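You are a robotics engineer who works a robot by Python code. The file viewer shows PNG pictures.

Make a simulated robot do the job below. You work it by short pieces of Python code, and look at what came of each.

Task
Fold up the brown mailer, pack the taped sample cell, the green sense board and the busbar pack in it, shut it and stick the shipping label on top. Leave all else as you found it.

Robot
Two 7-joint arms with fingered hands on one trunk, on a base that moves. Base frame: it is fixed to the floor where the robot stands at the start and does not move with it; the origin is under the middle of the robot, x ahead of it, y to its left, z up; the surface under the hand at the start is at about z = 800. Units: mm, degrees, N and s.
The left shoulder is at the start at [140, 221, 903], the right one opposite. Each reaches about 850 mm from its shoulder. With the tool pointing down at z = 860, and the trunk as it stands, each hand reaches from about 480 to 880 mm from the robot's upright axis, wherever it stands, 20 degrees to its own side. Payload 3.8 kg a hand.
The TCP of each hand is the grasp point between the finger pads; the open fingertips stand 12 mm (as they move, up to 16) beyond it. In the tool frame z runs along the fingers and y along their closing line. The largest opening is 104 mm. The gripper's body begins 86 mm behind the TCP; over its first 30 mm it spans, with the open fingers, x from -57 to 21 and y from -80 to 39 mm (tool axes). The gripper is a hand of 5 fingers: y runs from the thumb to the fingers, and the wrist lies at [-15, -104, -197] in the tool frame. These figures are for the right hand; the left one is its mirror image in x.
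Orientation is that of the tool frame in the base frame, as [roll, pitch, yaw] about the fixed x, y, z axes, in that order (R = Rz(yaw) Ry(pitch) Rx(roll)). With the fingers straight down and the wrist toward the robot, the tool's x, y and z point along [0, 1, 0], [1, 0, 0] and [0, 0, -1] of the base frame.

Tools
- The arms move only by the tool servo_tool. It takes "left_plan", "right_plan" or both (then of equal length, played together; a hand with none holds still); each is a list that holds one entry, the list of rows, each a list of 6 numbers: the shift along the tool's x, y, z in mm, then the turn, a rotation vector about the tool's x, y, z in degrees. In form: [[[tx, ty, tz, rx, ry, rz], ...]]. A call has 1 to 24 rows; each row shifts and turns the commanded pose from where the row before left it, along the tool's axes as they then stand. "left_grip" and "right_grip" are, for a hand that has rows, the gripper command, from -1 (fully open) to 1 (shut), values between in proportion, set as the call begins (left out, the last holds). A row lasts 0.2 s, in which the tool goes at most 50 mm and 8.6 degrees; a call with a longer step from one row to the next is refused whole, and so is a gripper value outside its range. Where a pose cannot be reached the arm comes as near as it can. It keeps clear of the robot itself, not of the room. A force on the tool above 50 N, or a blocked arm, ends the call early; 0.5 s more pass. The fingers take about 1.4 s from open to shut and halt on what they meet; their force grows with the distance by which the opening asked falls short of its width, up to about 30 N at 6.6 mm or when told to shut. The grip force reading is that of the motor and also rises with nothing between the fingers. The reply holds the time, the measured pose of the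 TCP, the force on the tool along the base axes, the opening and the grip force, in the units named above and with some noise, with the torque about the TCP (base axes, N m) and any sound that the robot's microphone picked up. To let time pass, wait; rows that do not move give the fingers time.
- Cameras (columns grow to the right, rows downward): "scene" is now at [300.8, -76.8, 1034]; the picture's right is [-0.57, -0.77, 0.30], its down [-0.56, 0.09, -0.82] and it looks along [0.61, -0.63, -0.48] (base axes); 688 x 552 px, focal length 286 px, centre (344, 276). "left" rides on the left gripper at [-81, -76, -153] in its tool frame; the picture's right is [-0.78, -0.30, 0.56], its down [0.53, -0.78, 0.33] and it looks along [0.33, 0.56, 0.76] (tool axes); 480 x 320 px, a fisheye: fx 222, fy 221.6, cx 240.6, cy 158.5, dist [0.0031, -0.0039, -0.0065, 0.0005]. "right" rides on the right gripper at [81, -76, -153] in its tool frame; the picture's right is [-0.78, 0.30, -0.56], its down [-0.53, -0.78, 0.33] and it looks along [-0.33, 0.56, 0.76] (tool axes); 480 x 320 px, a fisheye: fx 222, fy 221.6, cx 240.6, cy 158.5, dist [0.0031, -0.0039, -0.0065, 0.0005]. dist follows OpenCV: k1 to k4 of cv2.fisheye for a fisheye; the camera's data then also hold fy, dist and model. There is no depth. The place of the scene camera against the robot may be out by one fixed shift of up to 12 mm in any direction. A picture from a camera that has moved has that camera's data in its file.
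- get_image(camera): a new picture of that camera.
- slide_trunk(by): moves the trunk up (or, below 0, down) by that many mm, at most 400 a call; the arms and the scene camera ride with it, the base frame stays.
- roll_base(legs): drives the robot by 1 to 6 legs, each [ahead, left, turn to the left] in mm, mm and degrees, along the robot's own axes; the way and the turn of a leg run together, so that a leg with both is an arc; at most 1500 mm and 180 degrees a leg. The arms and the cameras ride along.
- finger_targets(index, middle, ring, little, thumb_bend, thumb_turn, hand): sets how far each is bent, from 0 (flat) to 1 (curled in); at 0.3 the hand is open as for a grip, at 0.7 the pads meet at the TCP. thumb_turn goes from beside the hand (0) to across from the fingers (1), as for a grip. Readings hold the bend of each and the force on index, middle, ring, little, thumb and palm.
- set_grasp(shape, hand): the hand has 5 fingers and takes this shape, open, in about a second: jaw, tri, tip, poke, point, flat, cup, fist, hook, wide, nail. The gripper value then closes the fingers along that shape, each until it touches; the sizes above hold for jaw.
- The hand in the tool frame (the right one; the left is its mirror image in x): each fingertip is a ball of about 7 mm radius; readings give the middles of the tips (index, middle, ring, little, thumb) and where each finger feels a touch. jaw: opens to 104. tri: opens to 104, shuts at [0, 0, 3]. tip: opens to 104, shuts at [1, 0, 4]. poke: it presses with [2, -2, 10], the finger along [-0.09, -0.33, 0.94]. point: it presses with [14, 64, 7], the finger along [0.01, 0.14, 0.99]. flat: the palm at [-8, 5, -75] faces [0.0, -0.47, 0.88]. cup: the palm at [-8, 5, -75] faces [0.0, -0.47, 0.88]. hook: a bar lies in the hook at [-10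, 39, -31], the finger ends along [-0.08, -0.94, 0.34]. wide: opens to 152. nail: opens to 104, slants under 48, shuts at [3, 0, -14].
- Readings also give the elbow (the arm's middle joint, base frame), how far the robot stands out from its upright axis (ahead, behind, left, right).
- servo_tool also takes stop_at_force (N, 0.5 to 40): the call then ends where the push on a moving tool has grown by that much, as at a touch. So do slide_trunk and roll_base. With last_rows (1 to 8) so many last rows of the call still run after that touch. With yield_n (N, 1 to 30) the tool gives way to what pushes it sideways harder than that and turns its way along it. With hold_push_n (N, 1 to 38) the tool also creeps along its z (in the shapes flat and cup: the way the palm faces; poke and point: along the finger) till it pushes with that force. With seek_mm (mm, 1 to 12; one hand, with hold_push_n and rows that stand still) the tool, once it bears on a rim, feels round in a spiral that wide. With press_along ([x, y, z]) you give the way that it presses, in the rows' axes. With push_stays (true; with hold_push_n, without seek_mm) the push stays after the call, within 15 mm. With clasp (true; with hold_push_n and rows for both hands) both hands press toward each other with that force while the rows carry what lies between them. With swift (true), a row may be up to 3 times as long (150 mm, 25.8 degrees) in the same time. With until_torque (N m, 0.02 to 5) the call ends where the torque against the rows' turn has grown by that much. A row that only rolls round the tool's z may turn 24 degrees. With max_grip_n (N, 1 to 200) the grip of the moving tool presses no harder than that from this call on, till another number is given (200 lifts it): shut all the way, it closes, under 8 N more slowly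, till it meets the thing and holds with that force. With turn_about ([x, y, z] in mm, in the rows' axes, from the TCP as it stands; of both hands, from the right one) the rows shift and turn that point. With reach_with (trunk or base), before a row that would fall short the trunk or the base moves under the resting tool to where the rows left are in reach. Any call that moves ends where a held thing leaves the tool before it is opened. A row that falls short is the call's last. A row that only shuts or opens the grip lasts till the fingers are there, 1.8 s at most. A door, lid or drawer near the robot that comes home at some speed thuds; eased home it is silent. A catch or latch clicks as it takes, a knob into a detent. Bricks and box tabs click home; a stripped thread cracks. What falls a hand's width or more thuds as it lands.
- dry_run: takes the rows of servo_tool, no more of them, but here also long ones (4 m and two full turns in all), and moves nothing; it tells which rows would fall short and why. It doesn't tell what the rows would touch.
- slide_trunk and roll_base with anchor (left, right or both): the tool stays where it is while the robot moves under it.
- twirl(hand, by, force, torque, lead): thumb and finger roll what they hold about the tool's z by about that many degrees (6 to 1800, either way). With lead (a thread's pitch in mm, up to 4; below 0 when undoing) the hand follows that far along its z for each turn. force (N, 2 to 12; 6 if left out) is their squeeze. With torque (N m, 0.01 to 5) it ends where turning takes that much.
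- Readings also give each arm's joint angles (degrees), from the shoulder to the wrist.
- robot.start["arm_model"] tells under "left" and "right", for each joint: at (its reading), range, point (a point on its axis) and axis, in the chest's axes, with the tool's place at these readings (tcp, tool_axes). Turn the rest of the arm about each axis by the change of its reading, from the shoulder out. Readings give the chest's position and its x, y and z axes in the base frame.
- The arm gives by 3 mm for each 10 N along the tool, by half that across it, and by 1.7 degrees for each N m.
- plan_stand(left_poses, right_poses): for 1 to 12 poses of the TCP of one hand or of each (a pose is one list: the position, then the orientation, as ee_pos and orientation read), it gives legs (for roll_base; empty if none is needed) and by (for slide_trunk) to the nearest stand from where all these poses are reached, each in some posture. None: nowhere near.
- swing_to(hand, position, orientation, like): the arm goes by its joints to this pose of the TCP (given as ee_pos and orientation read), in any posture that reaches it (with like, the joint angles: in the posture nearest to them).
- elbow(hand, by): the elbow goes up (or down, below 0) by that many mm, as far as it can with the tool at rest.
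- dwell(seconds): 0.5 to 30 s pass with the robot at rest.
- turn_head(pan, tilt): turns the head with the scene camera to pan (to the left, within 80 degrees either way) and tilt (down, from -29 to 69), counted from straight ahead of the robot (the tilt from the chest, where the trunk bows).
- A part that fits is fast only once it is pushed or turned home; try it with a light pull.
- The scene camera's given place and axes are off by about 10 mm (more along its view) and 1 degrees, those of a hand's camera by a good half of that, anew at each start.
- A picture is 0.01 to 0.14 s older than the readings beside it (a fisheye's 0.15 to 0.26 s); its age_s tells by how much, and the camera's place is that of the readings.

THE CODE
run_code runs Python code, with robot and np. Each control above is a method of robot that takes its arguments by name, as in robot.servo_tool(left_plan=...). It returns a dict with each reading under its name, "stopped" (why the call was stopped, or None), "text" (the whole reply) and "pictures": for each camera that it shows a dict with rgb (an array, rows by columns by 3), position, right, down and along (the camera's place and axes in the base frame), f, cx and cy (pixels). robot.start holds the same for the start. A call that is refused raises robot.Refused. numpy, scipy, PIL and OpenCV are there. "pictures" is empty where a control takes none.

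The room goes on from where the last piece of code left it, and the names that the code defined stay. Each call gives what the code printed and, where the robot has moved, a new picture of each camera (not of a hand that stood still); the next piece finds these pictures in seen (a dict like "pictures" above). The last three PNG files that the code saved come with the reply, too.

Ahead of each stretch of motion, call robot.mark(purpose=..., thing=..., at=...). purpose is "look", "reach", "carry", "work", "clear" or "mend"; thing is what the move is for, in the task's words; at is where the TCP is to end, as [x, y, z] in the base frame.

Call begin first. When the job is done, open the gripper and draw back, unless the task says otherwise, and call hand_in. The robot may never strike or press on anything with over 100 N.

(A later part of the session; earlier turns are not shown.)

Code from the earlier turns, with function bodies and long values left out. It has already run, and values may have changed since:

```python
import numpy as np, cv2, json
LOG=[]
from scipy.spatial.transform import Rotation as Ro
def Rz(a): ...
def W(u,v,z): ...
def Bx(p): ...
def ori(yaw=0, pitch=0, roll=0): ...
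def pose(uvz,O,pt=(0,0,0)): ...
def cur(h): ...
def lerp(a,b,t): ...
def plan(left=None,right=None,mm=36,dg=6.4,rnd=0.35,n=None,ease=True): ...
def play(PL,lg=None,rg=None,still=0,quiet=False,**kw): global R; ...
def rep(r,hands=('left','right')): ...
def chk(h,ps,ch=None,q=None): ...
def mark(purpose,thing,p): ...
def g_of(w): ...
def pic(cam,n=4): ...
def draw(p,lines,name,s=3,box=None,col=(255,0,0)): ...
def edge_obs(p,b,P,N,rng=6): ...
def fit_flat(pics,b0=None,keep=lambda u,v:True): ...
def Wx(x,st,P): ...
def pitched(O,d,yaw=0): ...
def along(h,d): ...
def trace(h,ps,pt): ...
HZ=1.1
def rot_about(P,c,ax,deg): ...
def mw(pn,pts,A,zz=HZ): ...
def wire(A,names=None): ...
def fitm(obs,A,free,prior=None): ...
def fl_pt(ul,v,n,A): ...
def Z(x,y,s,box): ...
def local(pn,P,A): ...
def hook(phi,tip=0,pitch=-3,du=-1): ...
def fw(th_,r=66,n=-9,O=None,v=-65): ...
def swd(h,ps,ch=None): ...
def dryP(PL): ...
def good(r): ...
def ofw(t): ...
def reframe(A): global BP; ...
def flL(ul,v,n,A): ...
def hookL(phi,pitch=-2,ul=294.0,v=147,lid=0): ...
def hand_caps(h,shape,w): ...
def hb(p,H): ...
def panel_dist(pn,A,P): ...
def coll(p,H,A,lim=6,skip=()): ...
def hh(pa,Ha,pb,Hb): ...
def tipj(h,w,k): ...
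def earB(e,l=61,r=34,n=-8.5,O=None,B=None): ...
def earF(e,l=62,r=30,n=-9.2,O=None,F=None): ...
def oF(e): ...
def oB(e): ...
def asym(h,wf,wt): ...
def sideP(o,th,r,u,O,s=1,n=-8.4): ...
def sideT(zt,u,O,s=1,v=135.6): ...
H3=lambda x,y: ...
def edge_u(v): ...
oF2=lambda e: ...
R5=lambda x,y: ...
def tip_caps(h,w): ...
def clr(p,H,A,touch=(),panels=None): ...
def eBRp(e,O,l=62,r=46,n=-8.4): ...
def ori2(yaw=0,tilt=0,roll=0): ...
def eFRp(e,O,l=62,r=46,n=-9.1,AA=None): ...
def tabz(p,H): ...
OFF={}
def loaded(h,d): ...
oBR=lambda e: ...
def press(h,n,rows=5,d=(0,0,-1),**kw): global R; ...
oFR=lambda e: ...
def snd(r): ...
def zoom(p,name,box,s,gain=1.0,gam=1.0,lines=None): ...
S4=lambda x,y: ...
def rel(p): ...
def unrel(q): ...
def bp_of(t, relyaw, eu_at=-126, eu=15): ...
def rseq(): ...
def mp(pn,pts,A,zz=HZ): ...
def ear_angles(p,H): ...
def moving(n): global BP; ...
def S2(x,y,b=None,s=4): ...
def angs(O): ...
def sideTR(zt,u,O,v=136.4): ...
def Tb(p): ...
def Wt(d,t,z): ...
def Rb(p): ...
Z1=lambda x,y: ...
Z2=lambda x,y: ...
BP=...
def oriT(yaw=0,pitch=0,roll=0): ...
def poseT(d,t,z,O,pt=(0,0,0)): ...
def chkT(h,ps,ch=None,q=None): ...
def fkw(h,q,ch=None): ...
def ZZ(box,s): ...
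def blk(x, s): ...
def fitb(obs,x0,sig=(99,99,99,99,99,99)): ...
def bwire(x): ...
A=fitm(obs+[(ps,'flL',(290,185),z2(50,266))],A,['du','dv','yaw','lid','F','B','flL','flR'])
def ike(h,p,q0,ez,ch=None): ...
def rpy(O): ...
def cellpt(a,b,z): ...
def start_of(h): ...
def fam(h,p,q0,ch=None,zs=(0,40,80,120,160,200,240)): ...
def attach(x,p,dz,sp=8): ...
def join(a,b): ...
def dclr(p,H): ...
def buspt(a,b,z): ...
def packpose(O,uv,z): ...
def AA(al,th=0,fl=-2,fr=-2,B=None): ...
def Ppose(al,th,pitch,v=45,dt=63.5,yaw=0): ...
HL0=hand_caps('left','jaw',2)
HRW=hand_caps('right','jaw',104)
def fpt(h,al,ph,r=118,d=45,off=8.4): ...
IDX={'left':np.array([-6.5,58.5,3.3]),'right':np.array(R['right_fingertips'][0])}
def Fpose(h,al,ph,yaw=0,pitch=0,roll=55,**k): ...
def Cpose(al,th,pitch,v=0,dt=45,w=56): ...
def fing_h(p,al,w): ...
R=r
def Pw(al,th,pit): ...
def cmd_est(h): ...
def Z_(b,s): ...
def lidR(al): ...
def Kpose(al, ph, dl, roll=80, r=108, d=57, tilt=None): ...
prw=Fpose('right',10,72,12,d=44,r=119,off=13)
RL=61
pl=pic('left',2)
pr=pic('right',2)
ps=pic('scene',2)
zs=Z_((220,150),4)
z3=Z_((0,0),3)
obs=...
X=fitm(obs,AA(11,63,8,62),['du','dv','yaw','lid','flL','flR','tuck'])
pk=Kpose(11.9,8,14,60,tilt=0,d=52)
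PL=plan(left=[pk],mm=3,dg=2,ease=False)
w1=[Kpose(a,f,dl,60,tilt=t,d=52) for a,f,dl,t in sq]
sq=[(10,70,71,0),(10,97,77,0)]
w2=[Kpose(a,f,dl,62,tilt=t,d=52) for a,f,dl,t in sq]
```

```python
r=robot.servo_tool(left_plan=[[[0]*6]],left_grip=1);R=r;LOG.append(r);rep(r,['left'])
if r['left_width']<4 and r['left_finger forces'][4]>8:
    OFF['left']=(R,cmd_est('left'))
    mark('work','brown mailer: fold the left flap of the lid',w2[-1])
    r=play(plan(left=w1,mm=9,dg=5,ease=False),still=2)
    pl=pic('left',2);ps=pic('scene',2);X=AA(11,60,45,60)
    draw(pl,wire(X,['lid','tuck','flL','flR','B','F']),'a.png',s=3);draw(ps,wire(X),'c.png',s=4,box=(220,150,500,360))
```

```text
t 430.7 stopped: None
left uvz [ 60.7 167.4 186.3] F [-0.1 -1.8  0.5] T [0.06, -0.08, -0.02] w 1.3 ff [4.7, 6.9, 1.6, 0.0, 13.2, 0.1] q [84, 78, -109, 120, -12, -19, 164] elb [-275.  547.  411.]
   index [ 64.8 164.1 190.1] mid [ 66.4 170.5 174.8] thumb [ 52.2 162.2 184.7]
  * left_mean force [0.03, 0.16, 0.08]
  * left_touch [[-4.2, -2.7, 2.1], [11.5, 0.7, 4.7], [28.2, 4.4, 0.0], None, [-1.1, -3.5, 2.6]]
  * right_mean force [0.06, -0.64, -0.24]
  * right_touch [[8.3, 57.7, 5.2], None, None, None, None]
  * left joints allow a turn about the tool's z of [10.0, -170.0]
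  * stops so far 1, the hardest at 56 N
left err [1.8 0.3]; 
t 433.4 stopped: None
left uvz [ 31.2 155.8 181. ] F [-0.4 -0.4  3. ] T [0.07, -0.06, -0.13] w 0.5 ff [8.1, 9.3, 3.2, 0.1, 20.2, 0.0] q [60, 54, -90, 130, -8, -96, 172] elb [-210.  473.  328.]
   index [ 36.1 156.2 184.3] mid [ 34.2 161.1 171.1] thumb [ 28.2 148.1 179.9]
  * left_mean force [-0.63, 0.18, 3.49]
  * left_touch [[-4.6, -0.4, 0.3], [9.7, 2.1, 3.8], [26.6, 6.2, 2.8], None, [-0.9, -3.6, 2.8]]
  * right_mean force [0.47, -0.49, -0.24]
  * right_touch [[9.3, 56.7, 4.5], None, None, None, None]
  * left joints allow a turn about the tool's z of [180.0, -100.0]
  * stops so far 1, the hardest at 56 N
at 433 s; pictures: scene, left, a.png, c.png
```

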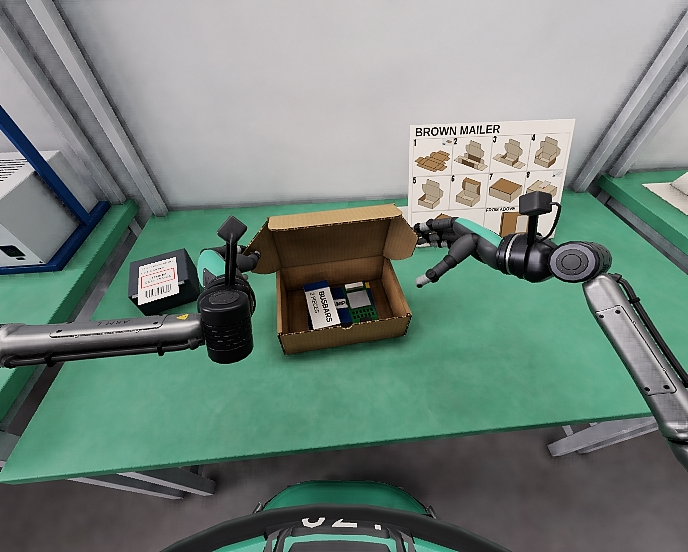

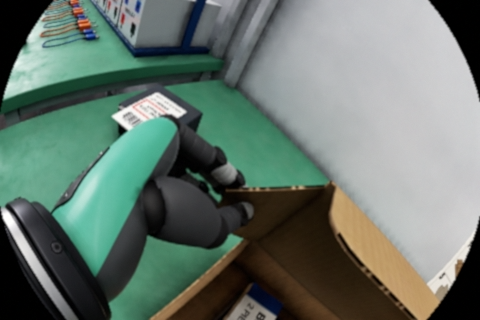

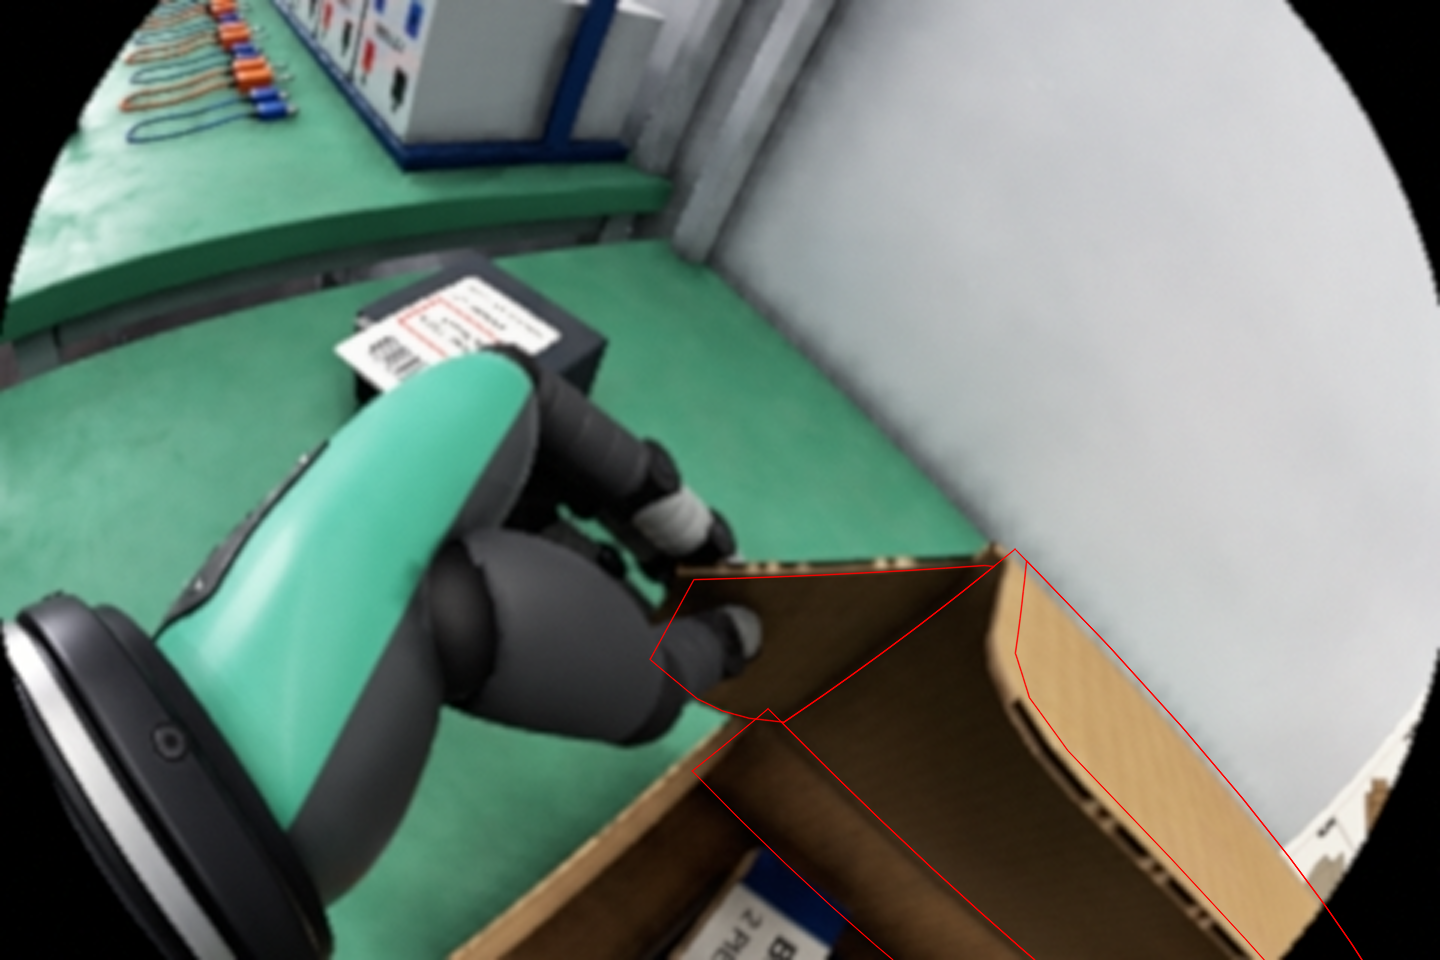

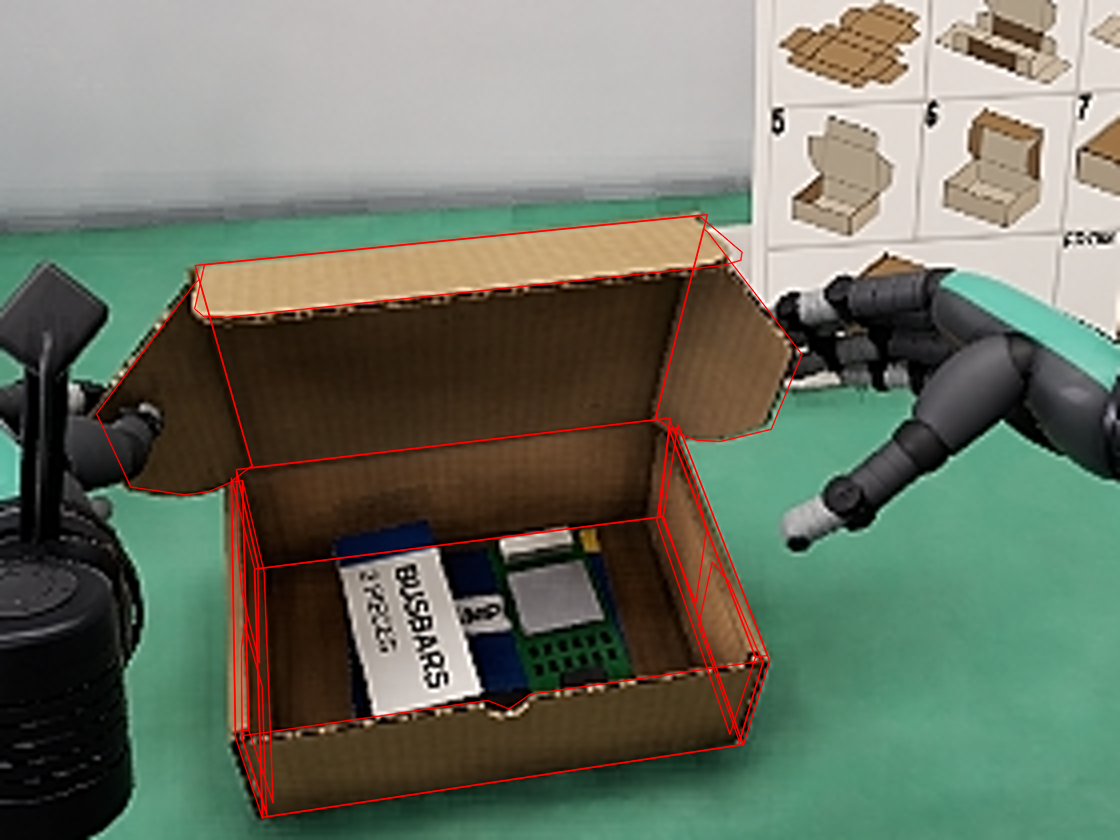

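```python
A['dv']=2.2;reframe(A)
OFF['left']=(R,cmd_est('left'));OFF['right']=(R,cmd_est('right'))
w2=[Kpose(a,f,dl,62,tilt=t,d=52) for a,f,dl,t in [(10.5,70,70,0),(10,97,76,0)]]
w2=[(p[0]+np.array([0,0,.8]),p[1]) for p in w2]
wr=[Fpose('right',10.5,78,12,d=45,r=119,off=7),Fpose('right',10,97,12,d=43,r=119,off=6.5)]
PL=plan(left=w2,right=wr,mm=9,dg=4,ease=False)
print(hh(w2[-1],HL0,wr[-1],HRW),coll(w2[-1],HL0,AA(10,60,97,95),lim=16,skip=('flL',)))
if dryP(PL):
    r=play(PL,still=2)
    pl=pic('left',2);ps=pic('scene',2);pr=pic('right',2);X=AA(10,60,96,95)
    draw(pl,wire(X,['lid','tuck','flL','flR','B','F','iL','iR']),'a.png',s=3);draw(pr,wire(X,['lid','tuck','flL','flR','B','F','iL','iR']),'b.png',s=3);draw(ps,wire(X),'c.png',s=4,box=(220,150,500,360))
```

```text
wrist/thumbT:139 
6 rows; every row is in reach
left shoulder-wrist 325 367; right shoulder-wrist 363 370; 
left err [4.2 0.4]; right err [1.3 0.4]; 
t 435.5 stopped: None
left uvz [ 15.4 114.1 177.2] F [-0.6  3.7  2.4] T [0.06, -0.02, 0.16] w 0.7 ff [13.7, 8.5, 0.0, 0.1, 18.2, 0.1] q [39, 31, -70, 119, -26, -115, 162] elb [-229.  379.  226.]
   index [ 21.7 117.5 181.3] mid [ 15.  116.6 166.8] thumb [ 16.5 105.7 178.5]
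right uvz [ -36.2 -107.7  184.3] F [ 0.4 -2.3 -0.6] T [0.01, 0.02, -0.11] w 111.0 ff [1.7, 0.1, 0.1, 0.0, 0.0, 0.0] q [4, 32, -8, 120, 59, -54, 41] elb [-480. -304.  185.]
   index [  24.  -116.9  188. ] mid [  23.8 -126.   174.2] thumb [-97.  -93.8 185.1]
  * left_mean force [-0.49, 4.65, 2.2]
  * left_touch [[-7.2, 0.8, 4.3], [7.8, -0.8, 7.5], None, None, [-2.4, -3.8, 1.0]]
  * right_mean force [0.49, -2.1, -0.07]
  * right_touch [[8.1, 61.5, 6.3], None, None, None, None]
  * left joints allow a turn about the tool's z of [200.0, -80.0]
  * right joints allow a turn about the tool's z of [140.0, -190.0]
  * stops so far 1, the hardest at 56 N
at 436 s; pictures: scene, right, left, a.png, b.png, c.png
```

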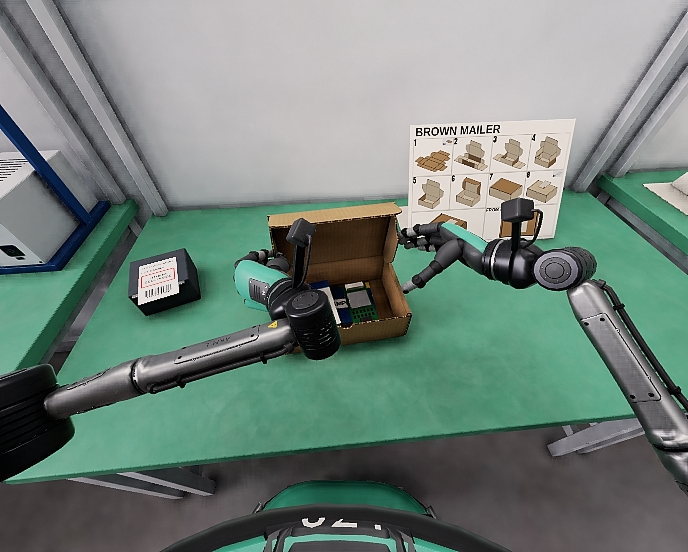

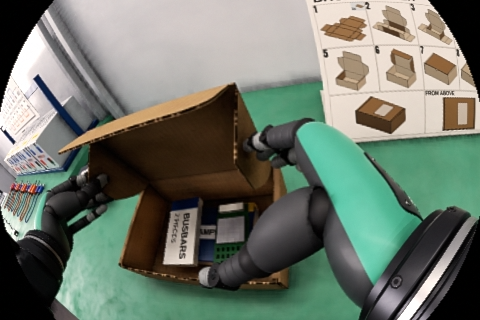

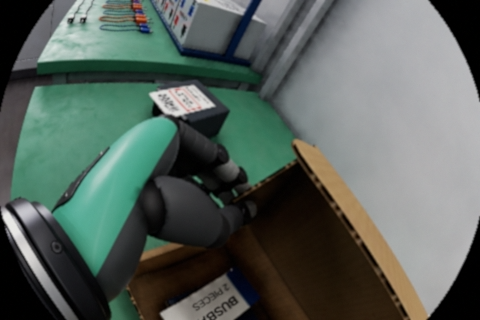

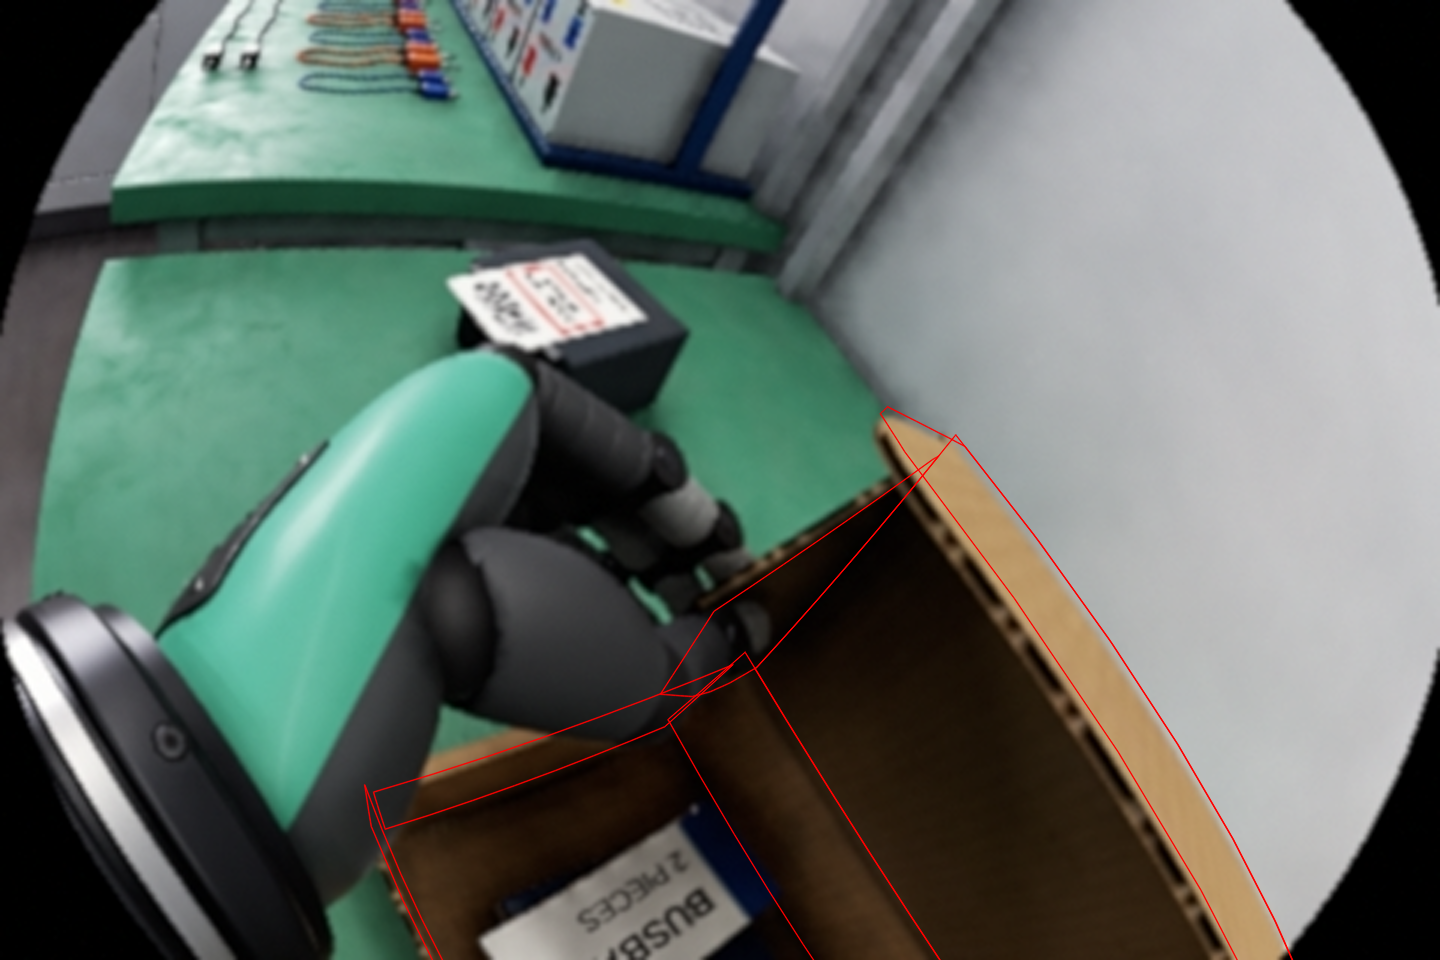

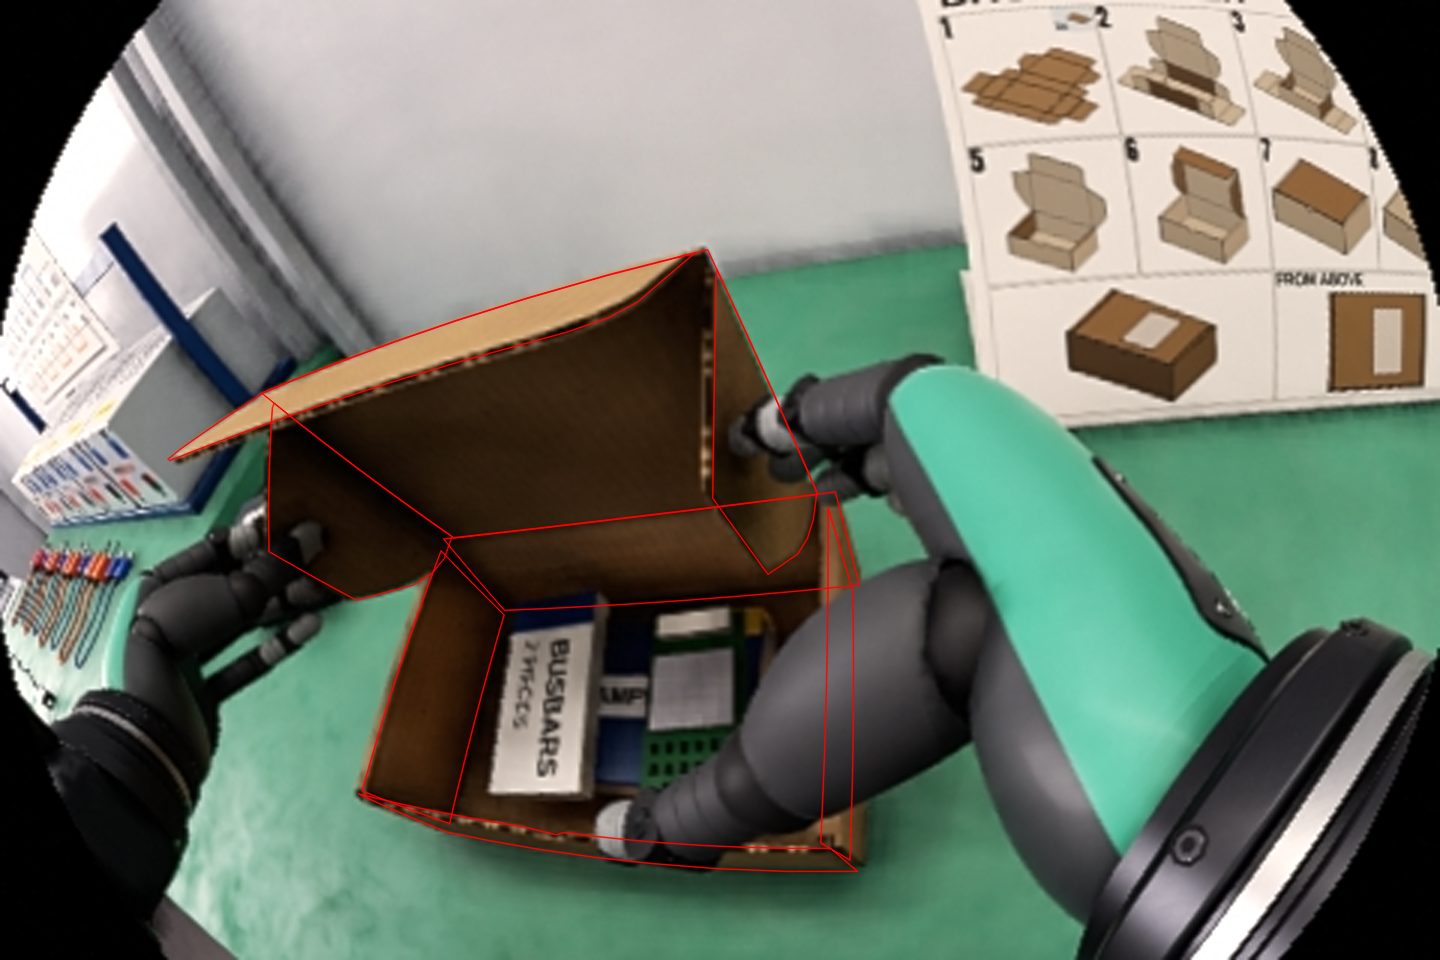

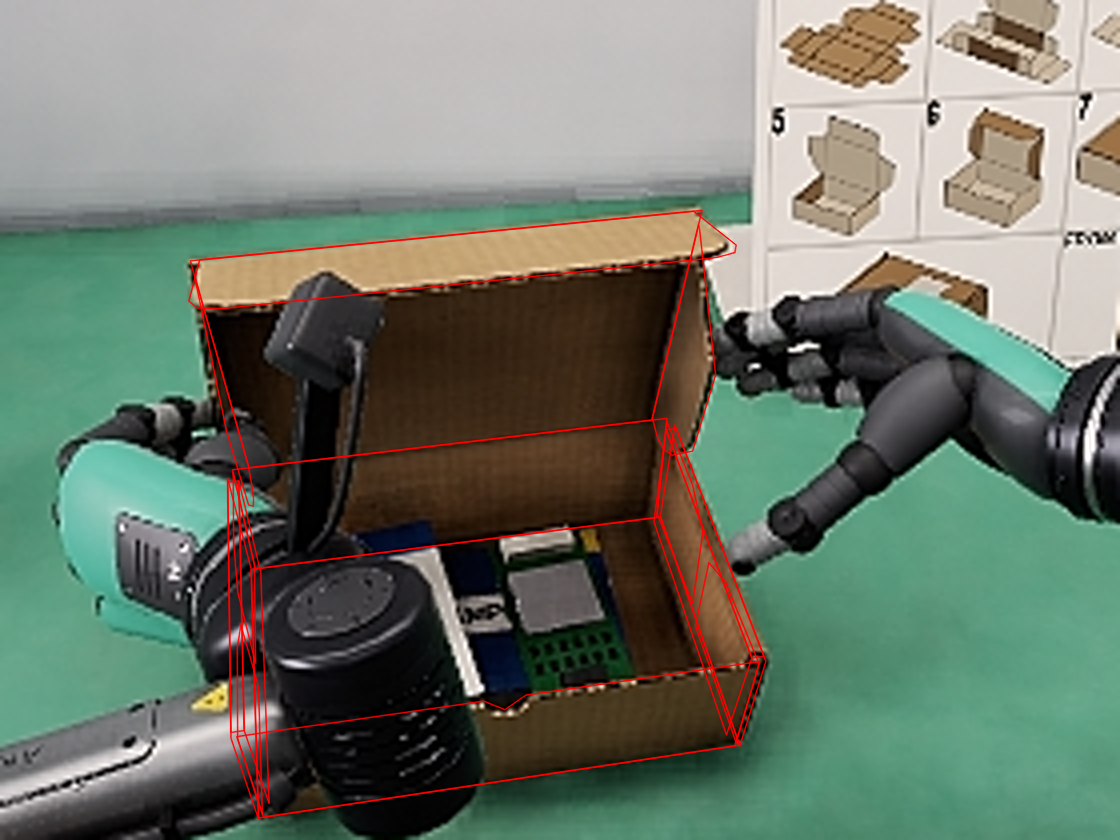

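```python
def hinge(): return mw('lid',[(160,0)],AA(10))[0]
def arc(p,da,rot,pt=(0,0,0)):
    ax=-Rz(BP[2])[:,1];Q=Ro.from_rotvec(ax*np.radians(da)).as_matrix();Q2=Ro.from_rotvec(ax*np.radians(rot)).as_matrix()
    c=p[0]+p[1]@np.array(pt,float);c2=hinge()+Q@(c-hinge());O=Q2@p[1];return (c2-O@np.array(pt,float),O)
OFF['left']=(R,cmd_est('left'));OFF['right']=(R,cmd_est('right'))
pL=start_of('left');pR=start_of('right')
for k in(1,.75,.5):
    das=np.linspace(0,23,7)[1:]
    PL={'left':[arc(pL,d,d*k,(0,-1.5,3.3)) for d in das],'right':[arc(pR,d,d*.4,IDX['right']) for d in das]}
    print(k,dryP(PL),coll(PL['left'][-1],HL0,AA(33,60,95,95),lim=16,skip=('flL',)),'|',coll(PL['right'][-1],HRW,AA(33,60,95,95),lim=12))
    chk('left',PL['left'][-1:])
```

```text
6 rows; every row is in reach
left shoulder-wrist 369 415; right shoulder-wrist 352 358; 
1 True oL-littleT:11 aL-littleT:11 iL-littleT:12 | flR-index:5 flR-indexT:-6 flR-middleT:4
left err 0.1 [  5.  20. -54. 107. -76. -91. 170.] elb [-371.  354.  150.] wr [-232.   56.  135.]
6 rows; every row is in reach
left shoulder-wrist 367 400; right shoulder-wrist 352 358; 
0.75 True oL-littleT:13 aL-littleT:13 iL-littleT:14 | flR-index:5 flR-indexT:-6 flR-middleT:4
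left err 0.0 [  20.   27.  -68.  111.  -59. -104.  170.] elb [-304.  376.  175.] wr [-232.   56.  157.]
6 rows; every row is in reach
left shoulder-wrist 366 387; right shoulder-wrist 352 358; 
0.5 True oL-littleT:15 aL-littleT:15 | flR-index:5 flR-indexT:-6 flR-middleT:4
left err 0.0 [  28.   30.  -74.  114.  -46. -110.  170.] elb [-270.  382.  194.] wr [-229.   56.  178.]
at 436 s; pictures: scene
```

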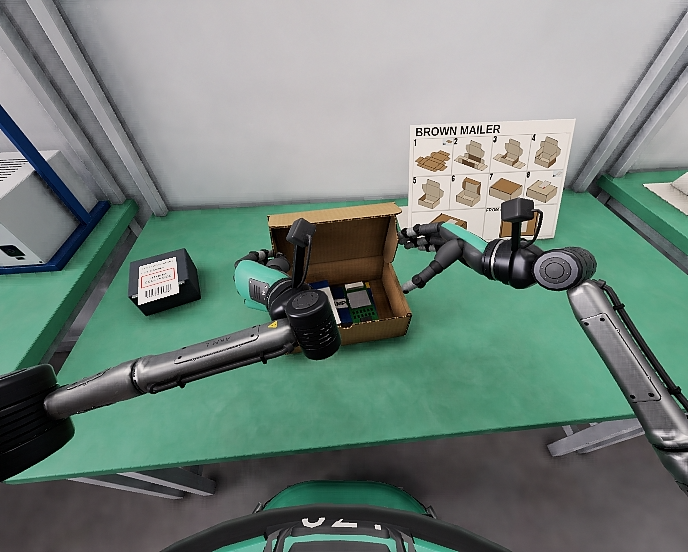

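```python
das=np.linspace(0,23,7)[1:]
PL={'left':[arc(pL,d,d*.75,(0,-1.5,3.3)) for d in das],'right':[arc(pR,d,d*.4,IDX['right']) for d in das]}
mark('work','brown mailer: tip the lid, side flaps into the box',PL['left'][-1])
r=play(PL,still=2,stop_at_force=8,max_grip_n=16)
pl=pic('left',2);ps=pic('scene',2);pr=pic('right',2);X=AA(33,60,95,95)
draw(pl,wire(X,['lid','tuck','flL','flR','B','F','iL','iR']),'a.png',s=3);draw(pr,wire(X,['lid','tuck','flL','flR','B','F','iL','iR']),'b.png',s=3);draw(ps,wire(X),'c.png',s=4,box=(220,150,500,360))
```

```text
left err [4.  0.5]; right err [3.4 0.3]; 
t 438.3 stopped: None
left uvz [-16.3 114.7 144.2] F [-3.2  3.   5.3] T [-0.05, -0.08, 0.06] w 0.9 ff [11.5, 5.1, 0.0, 0.0, 13.7, 0.0] q [26, 29, -74, 111, -54, -109, 173] elb [-279.  382.  188.]
   index [-11.5 118.2 150. ] mid [-14.6 118.4 132.3] thumb [-16.1 105.7 143.9]
right uvz [ -70.3 -110.   140.9] F [-1.1 -1.  -0.4] T [0.01, -0.02, -0.12] w 111.7 ff [1.5, 0.0, 0.1, 0.0, 0.0, 0.0] q [-11, 32, -5, 121, 67, -38, 23] elb [-546. -296.  184.]
   index [ -10.1 -119.9  154.5] mid [  -9.5 -128.3  140.3] thumb [-130.5  -96.2  132.1]
  * left_mean force [-2.18, 2.98, 4.69]
  * left_touch [[-7.3, 0.6, 3.8], [10.3, -2.8, 5.3], None, None, [0.4, -3.7, 1.1]]
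  * right_mean force [-0.05, -1.98, 0.2]
  * right_touch [[9.3, 60.9, 4.9], None, None, None, None]
  * left joints allow a turn about the tool's z of [350.0, -40.0]
  * right joints allow a turn about the tool's z of [140.0, -190.0]
  * stops so far 1, the hardest at 56 N
at 438 s; pictures: scene, right, left, a.png, b.png, c.png
```

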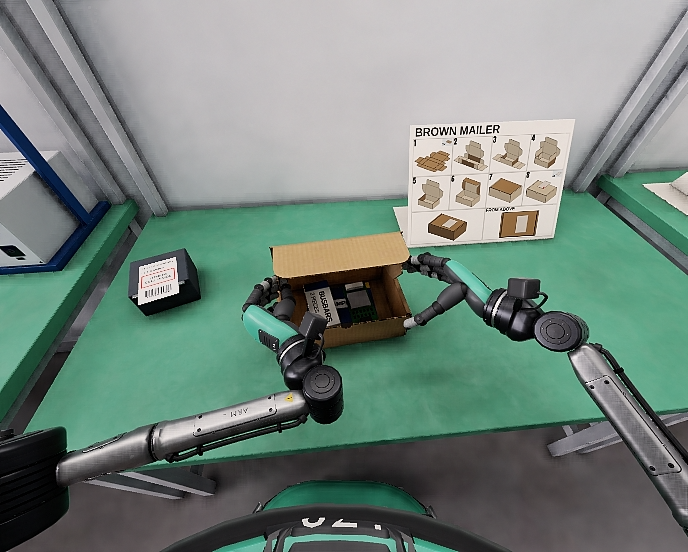

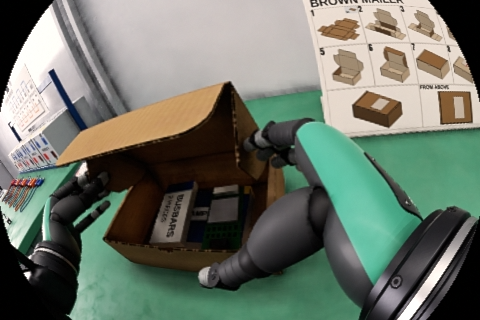

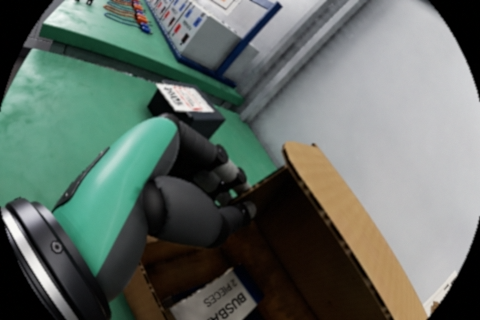

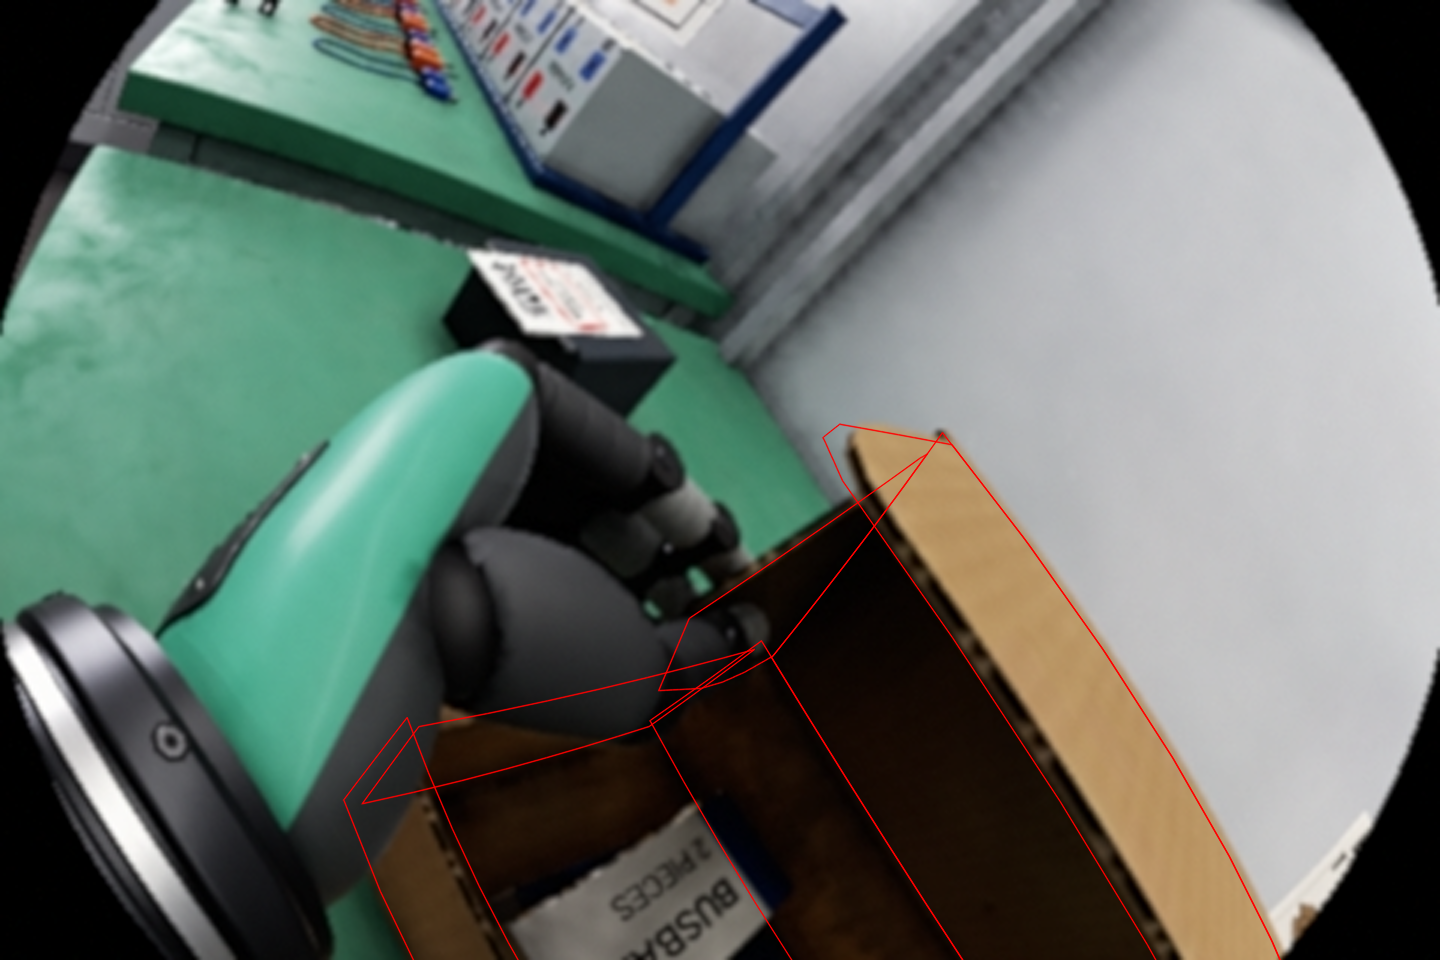

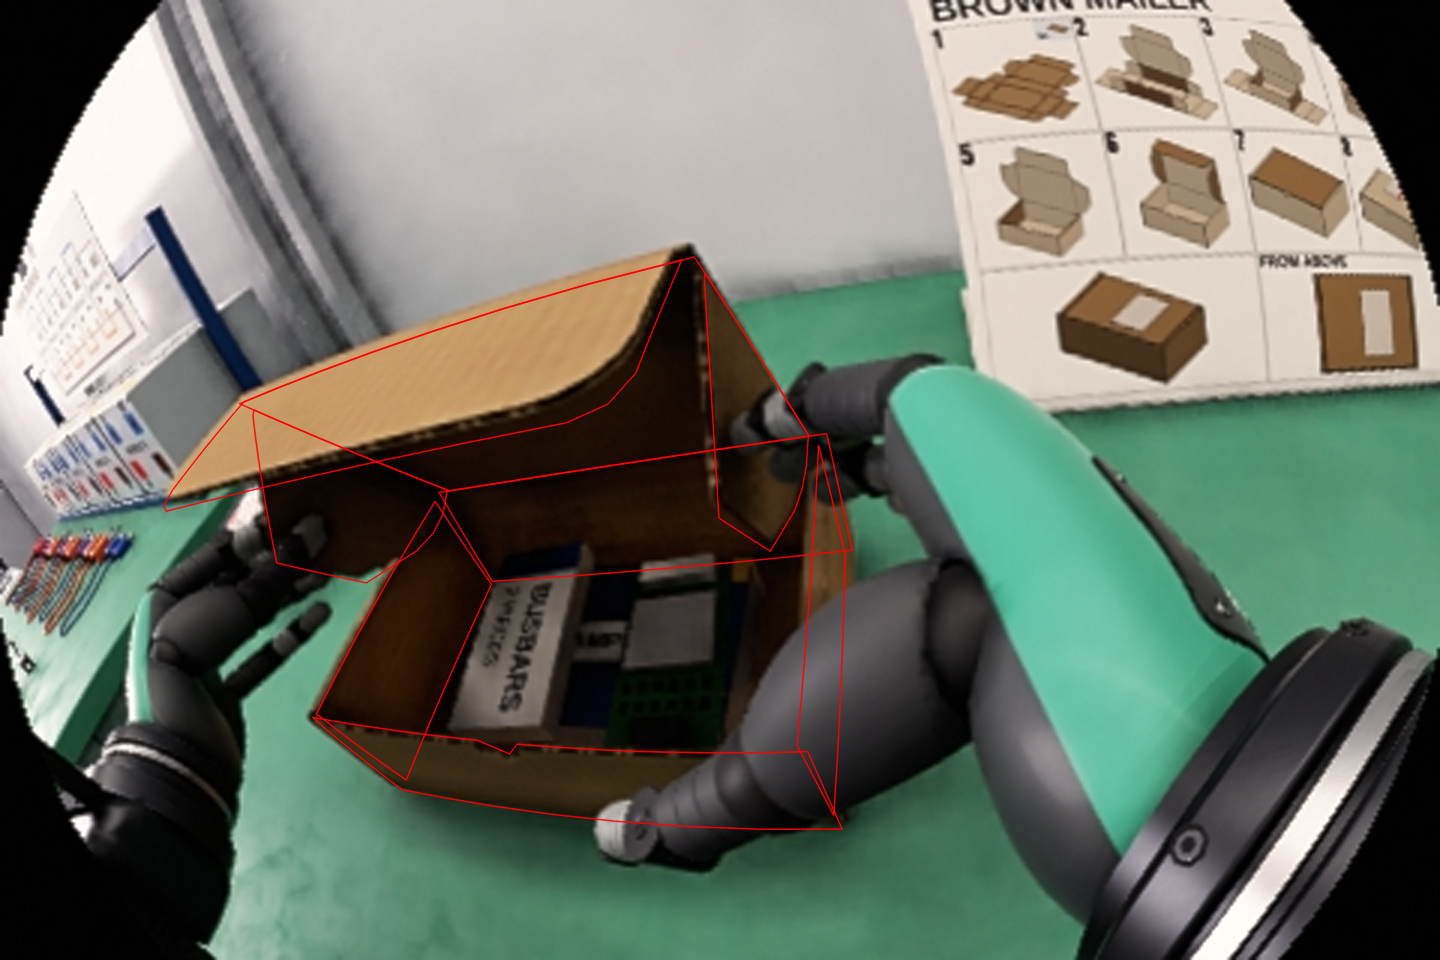

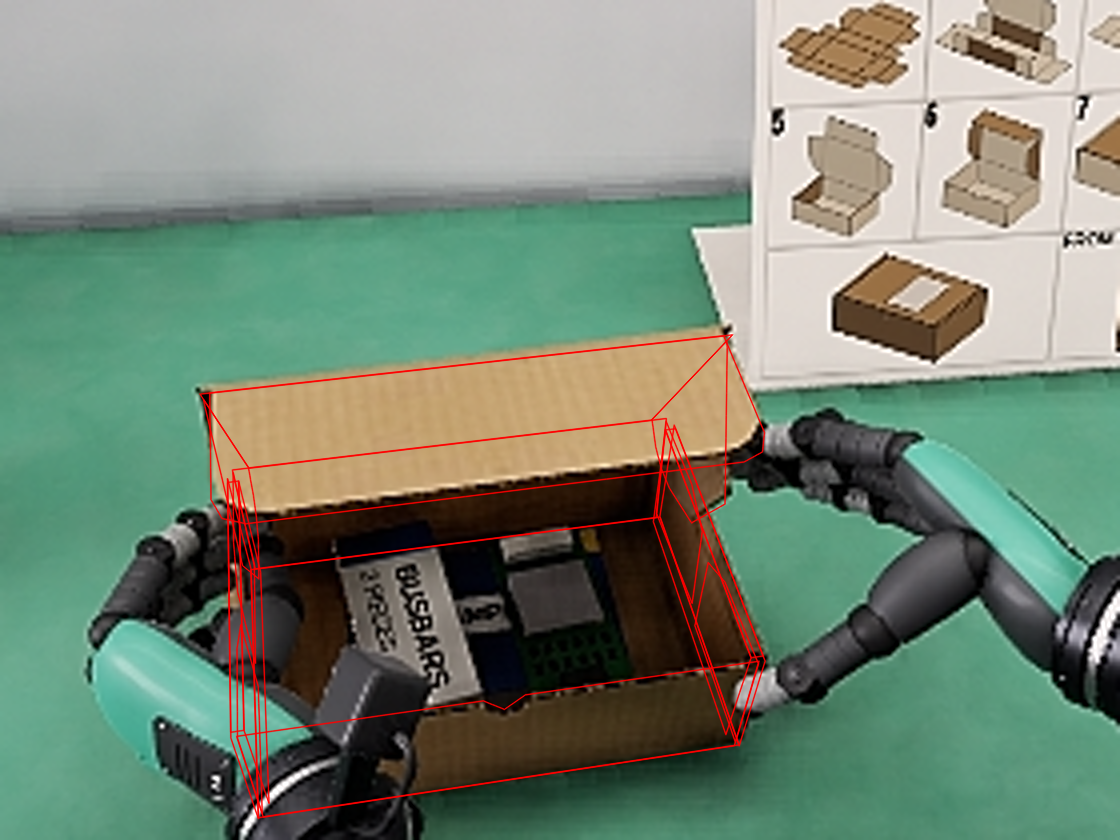

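```python
zoom(pr,'a.png',(70,120,310,220),6,gain=2.2,gam=.8)
WC=48;HRC=hand_caps('right','jaw',WC)
def CposeR(al,th,pitch,v=3,dt=46,w=WC,off=9.1):
    X=AA(al,th);p=mp('tuck',[(322+dt,v,HZ-off)],X)[0]
    t=w/104;th_=np.array([0,-8-51.5*t,3-t]);return pose(p,ori(0,pitch,0),pt=th_)
sq=[(32,60,14),(32,73,14),(42,88,18),(52,104,24.5),(60,104,32.5),(69,104,41.5)]
ps_=[CposeR(*s) for s in sq]
chk('right',ps_,q=[30,20,-40,115,-10,-90,40])
pL=cur('left')
for (a,t,_),p in zip(sq,ps_): print(a,t,Bx(p[0]).round(),coll(p,HRC,AA(a,t,88,88),lim=9),'| hands',hh(pL,HL0,p,HRC),'| left vs tuck',clr(pL,HL0,AA(a,t,95,95),panels=['tuck']))
```

```text
right err 0.0 [ 34.   9. -43. 121.  -1. -95.  36.] elb [-328. -208.  195.] wr [-162.  -12.  400.]
right err 0.0 [ 33.  10. -43. 121.  -1. -94.  37.] elb [-335. -210.  191.] wr [-162.  -12.  390.]
right err 0.0 [ 26.  15. -47. 125.  -8. -86.  41.] elb [-372. -229.  176.] wr [-191.  -12.  345.]
right err 0.0 [ 20.  21. -51. 125. -18. -75.  48.] elb [-409. -247.  168.] wr [-214.  -12.  292.]
right err 0.0 [ 14.  25. -55. 125. -31. -66.  56.] elb [-440. -261.  166.] wr [-241.  -12.  248.]
right err 0.0 [ 10.  28. -58. 121. -50. -57.  71.] elb [-466. -270.  167.] wr [-263.  -12.  194.]
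32 60 [-12.   3. 234.] tuck-thumbT:0 | hands cam/wrist:84 | left vs tuck (np.float64(43.22790411681822), 'tuck-thenar')
32 73 [-13.   3. 224.] tuck-thumbT:0 | hands cam/cam:76 | left vs tuck (np.float64(28.09111113430562), 'tuck-thenar')
42 88 [-31.   3. 189.] lid-indexT:3 lid-middleT:2 lid-ringT:4 tuck-thumbT:-0 | hands cam/cam:29 | left vs tuck (np.float64(-13.665211260529288), 'tuck-thenar')
52 104 [-37.   3. 156.] lid-index:9 lid-indexT:-0 lid-littleT:8 lid-middle:8 lid-middleT:-1 lid-ringT:2 tuck-thumbT:0 | hands cam/cam:-14 | left vs tuck (np.float64(-8.61635456133556), 'tuck-thumb')
60 104 [-47.   3. 138.] lid-index:9 lid-indexT:-0 lid-littleT:8 lid-middle:8 lid-middleT:-1 lid-ringT:2 tuck-thumbT:-0 | hands cam/cam:0 | left vs tuck (np.float64(-10.529839263945243), 'tuck-thumb')
69 104 [-54.   3. 116.] F-thumbT:6 lid-index:9 lid-indexT:-0 lid-littleT:8 lid-middle:8 lid-middleT:-1 lid-ringT:2 tuck-thumbT:0 | hands wrist/cam:-24 | left vs tuck (np.float64(1.8311290613232654), 'tuck-thumb')
at 438 s; pictures: a.png
```

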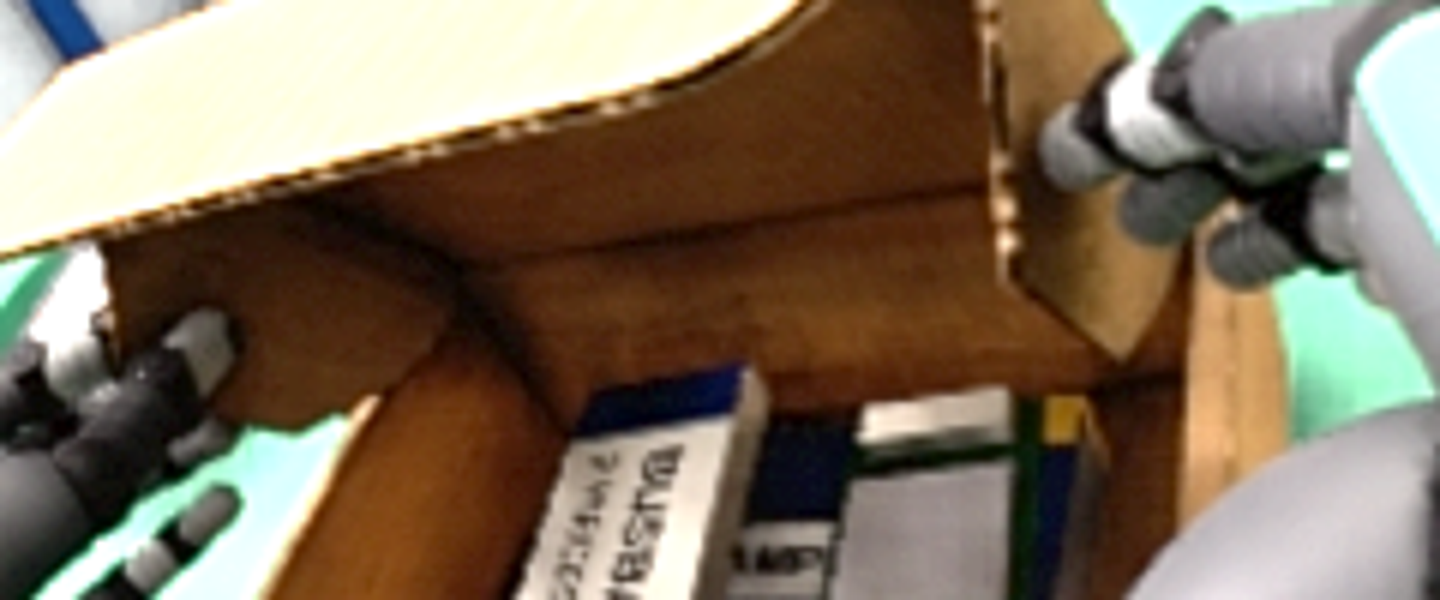

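```python
OFF['right']=(R,cmd_est('right'));pR=start_of('right')
s0=CposeR(32,60,14,off=20)
wa=(W(-66,-142,152),lerp(pR,s0,.08)[1]);wb=(W(-40,-130,238),lerp(pR,s0,.55)[1]);wc=(W(-16,-30,262),lerp(pR,s0,.95)[1])
PL=plan(right=[wa,wb,wc,s0],mm=32,dg=6.2)
X=AA(32,60,94,87)
for i,p in enumerate(PL['right']):
    H=hand_caps('right','jaw',max(48,104-15*i));print(Bx(p[0]).round(),coll(p,H,X,lim=12),'|',hh(pL,HL0,p,H))
print(dryP(PL))
```

```text
[ -67. -131.  148.] flR-indexT:11 | wrist/thumbT:158
[ -63. -139.  164.]  | wrist/thumbT:171
[ -57. -138.  183.]  | wrist/thumbT:179
[ -49. -134.  207.]  | cam/cam:185
[ -42. -125.  229.] tuck-thumbT:7 | cam/cam:173
[ -33. -102.  244.] tuck-thumbT:11 | cam/cam:150
[-26. -71. 252.]  | cam/cam:126
[-19. -42. 258.]  | cam/cam:112
[-15. -17. 255.]  | cam/cam:104
[-13.   3. 245.] tuck-thumbT:11 | cam/wrist:92
10 rows; every row is in reach
right shoulder-wrist 308 356; 
True
at 438 s; pictures: scene
```

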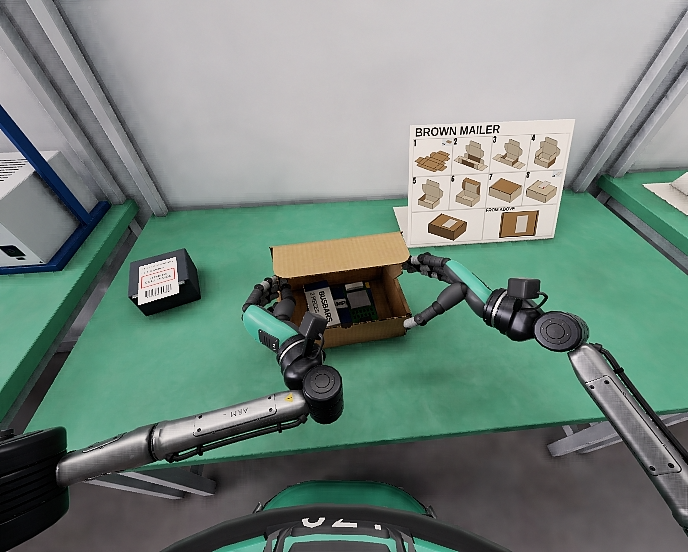

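```python
wb=(W(-40,-146,252),lerp(pR,s0,.55)[1]);wc=(W(-16,-35,268),lerp(pR,s0,.95)[1])
PL=plan(right=[wa,wb,wc,s0],mm=32,dg=6.2)
print([coll(p,hand_caps('right','jaw',max(48,104-15*i)),X,lim=14) for i,p in enumerate(PL['right'])])
mark('reach','brown mailer: tuck flap',s0)
r=play(PL,rg=1-2*WC/152,still=1,max_grip_n=200);print(r['right_fingertips']);rep(r,['left'])
pl=pic('left',2);ps=pic('scene',2);pr=pic('right',2);X=AA(32,60,94,87)
draw(pr,wire(X,['lid','tuck','flL','flR','B','F','iL','iR']),'b.png',s=3);draw(pl,wire(X,['lid','tuck','flL','flR','B','F','iL','iR']),'a.png',s=3)
```

```text
['flR-indexT:9', '', '', '', '', '', '', '', '', '', 'tuck-thumbT:11']
right err [2.7 0.4]; 
t 441.4 stopped: None
right uvz [-15.    3.4 246.7] F [0.7 0.3 0.5] T [0.02, 0.02, 0.01] w 47.9 ff [0.0, 0.0, 0.1, 0.0, 0.0, 0.1] q [45, 18, -51, 122, 9, -96, 48] elb [-299. -256.  238.]
   index [ 14.8   9.3 250.9] mid [ 16.5  -8.  250.5] thumb [-45.4   3.4 235.4]
  * left_touch [[-5.4, 1.3, 3.7], [10.7, -1.4, 5.1], None, None, [1.4, -3.5, 0.5]]
  * right joints allow a turn about the tool's z of [30.0, -230.0]
  * stops so far 1, the hardest at 56 N
[[5.9, 30.0, 3.4], [-11.4, 31.5, 4.1], [-28.5, 31.0, 0.2], [-42.3, 33.1, -12.4], [0.1, -32.2, 3.4]]

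t 441.4 stopped: None
left uvz [-16.5 114.9 144. ] F [-3.   3.1  4.3] T [-0.01, -0.01, 0.08] w 0.5 ff [11.9, 5.2, 0.0, 0.1, 13.9, 0.0] q [26, 29, -74, 111, -54, -109, 173] elb [-279.  382.  188.]
   index [-10.9 118.9 149.8] mid [-14.9 118.6 132.1] thumb [-15.  105.8 143.1]
  * left_touch [[-5.4, 1.3, 3.7], [10.7, -1.4, 5.1], None, None, [1.4, -3.5, 0.5]]
  * right joints allow a turn about the tool's z of [30.0, -230.0]
  * stops so far 1, the hardest at 56 N
at 441 s; pictures: scene, right, b.png, a.png
```

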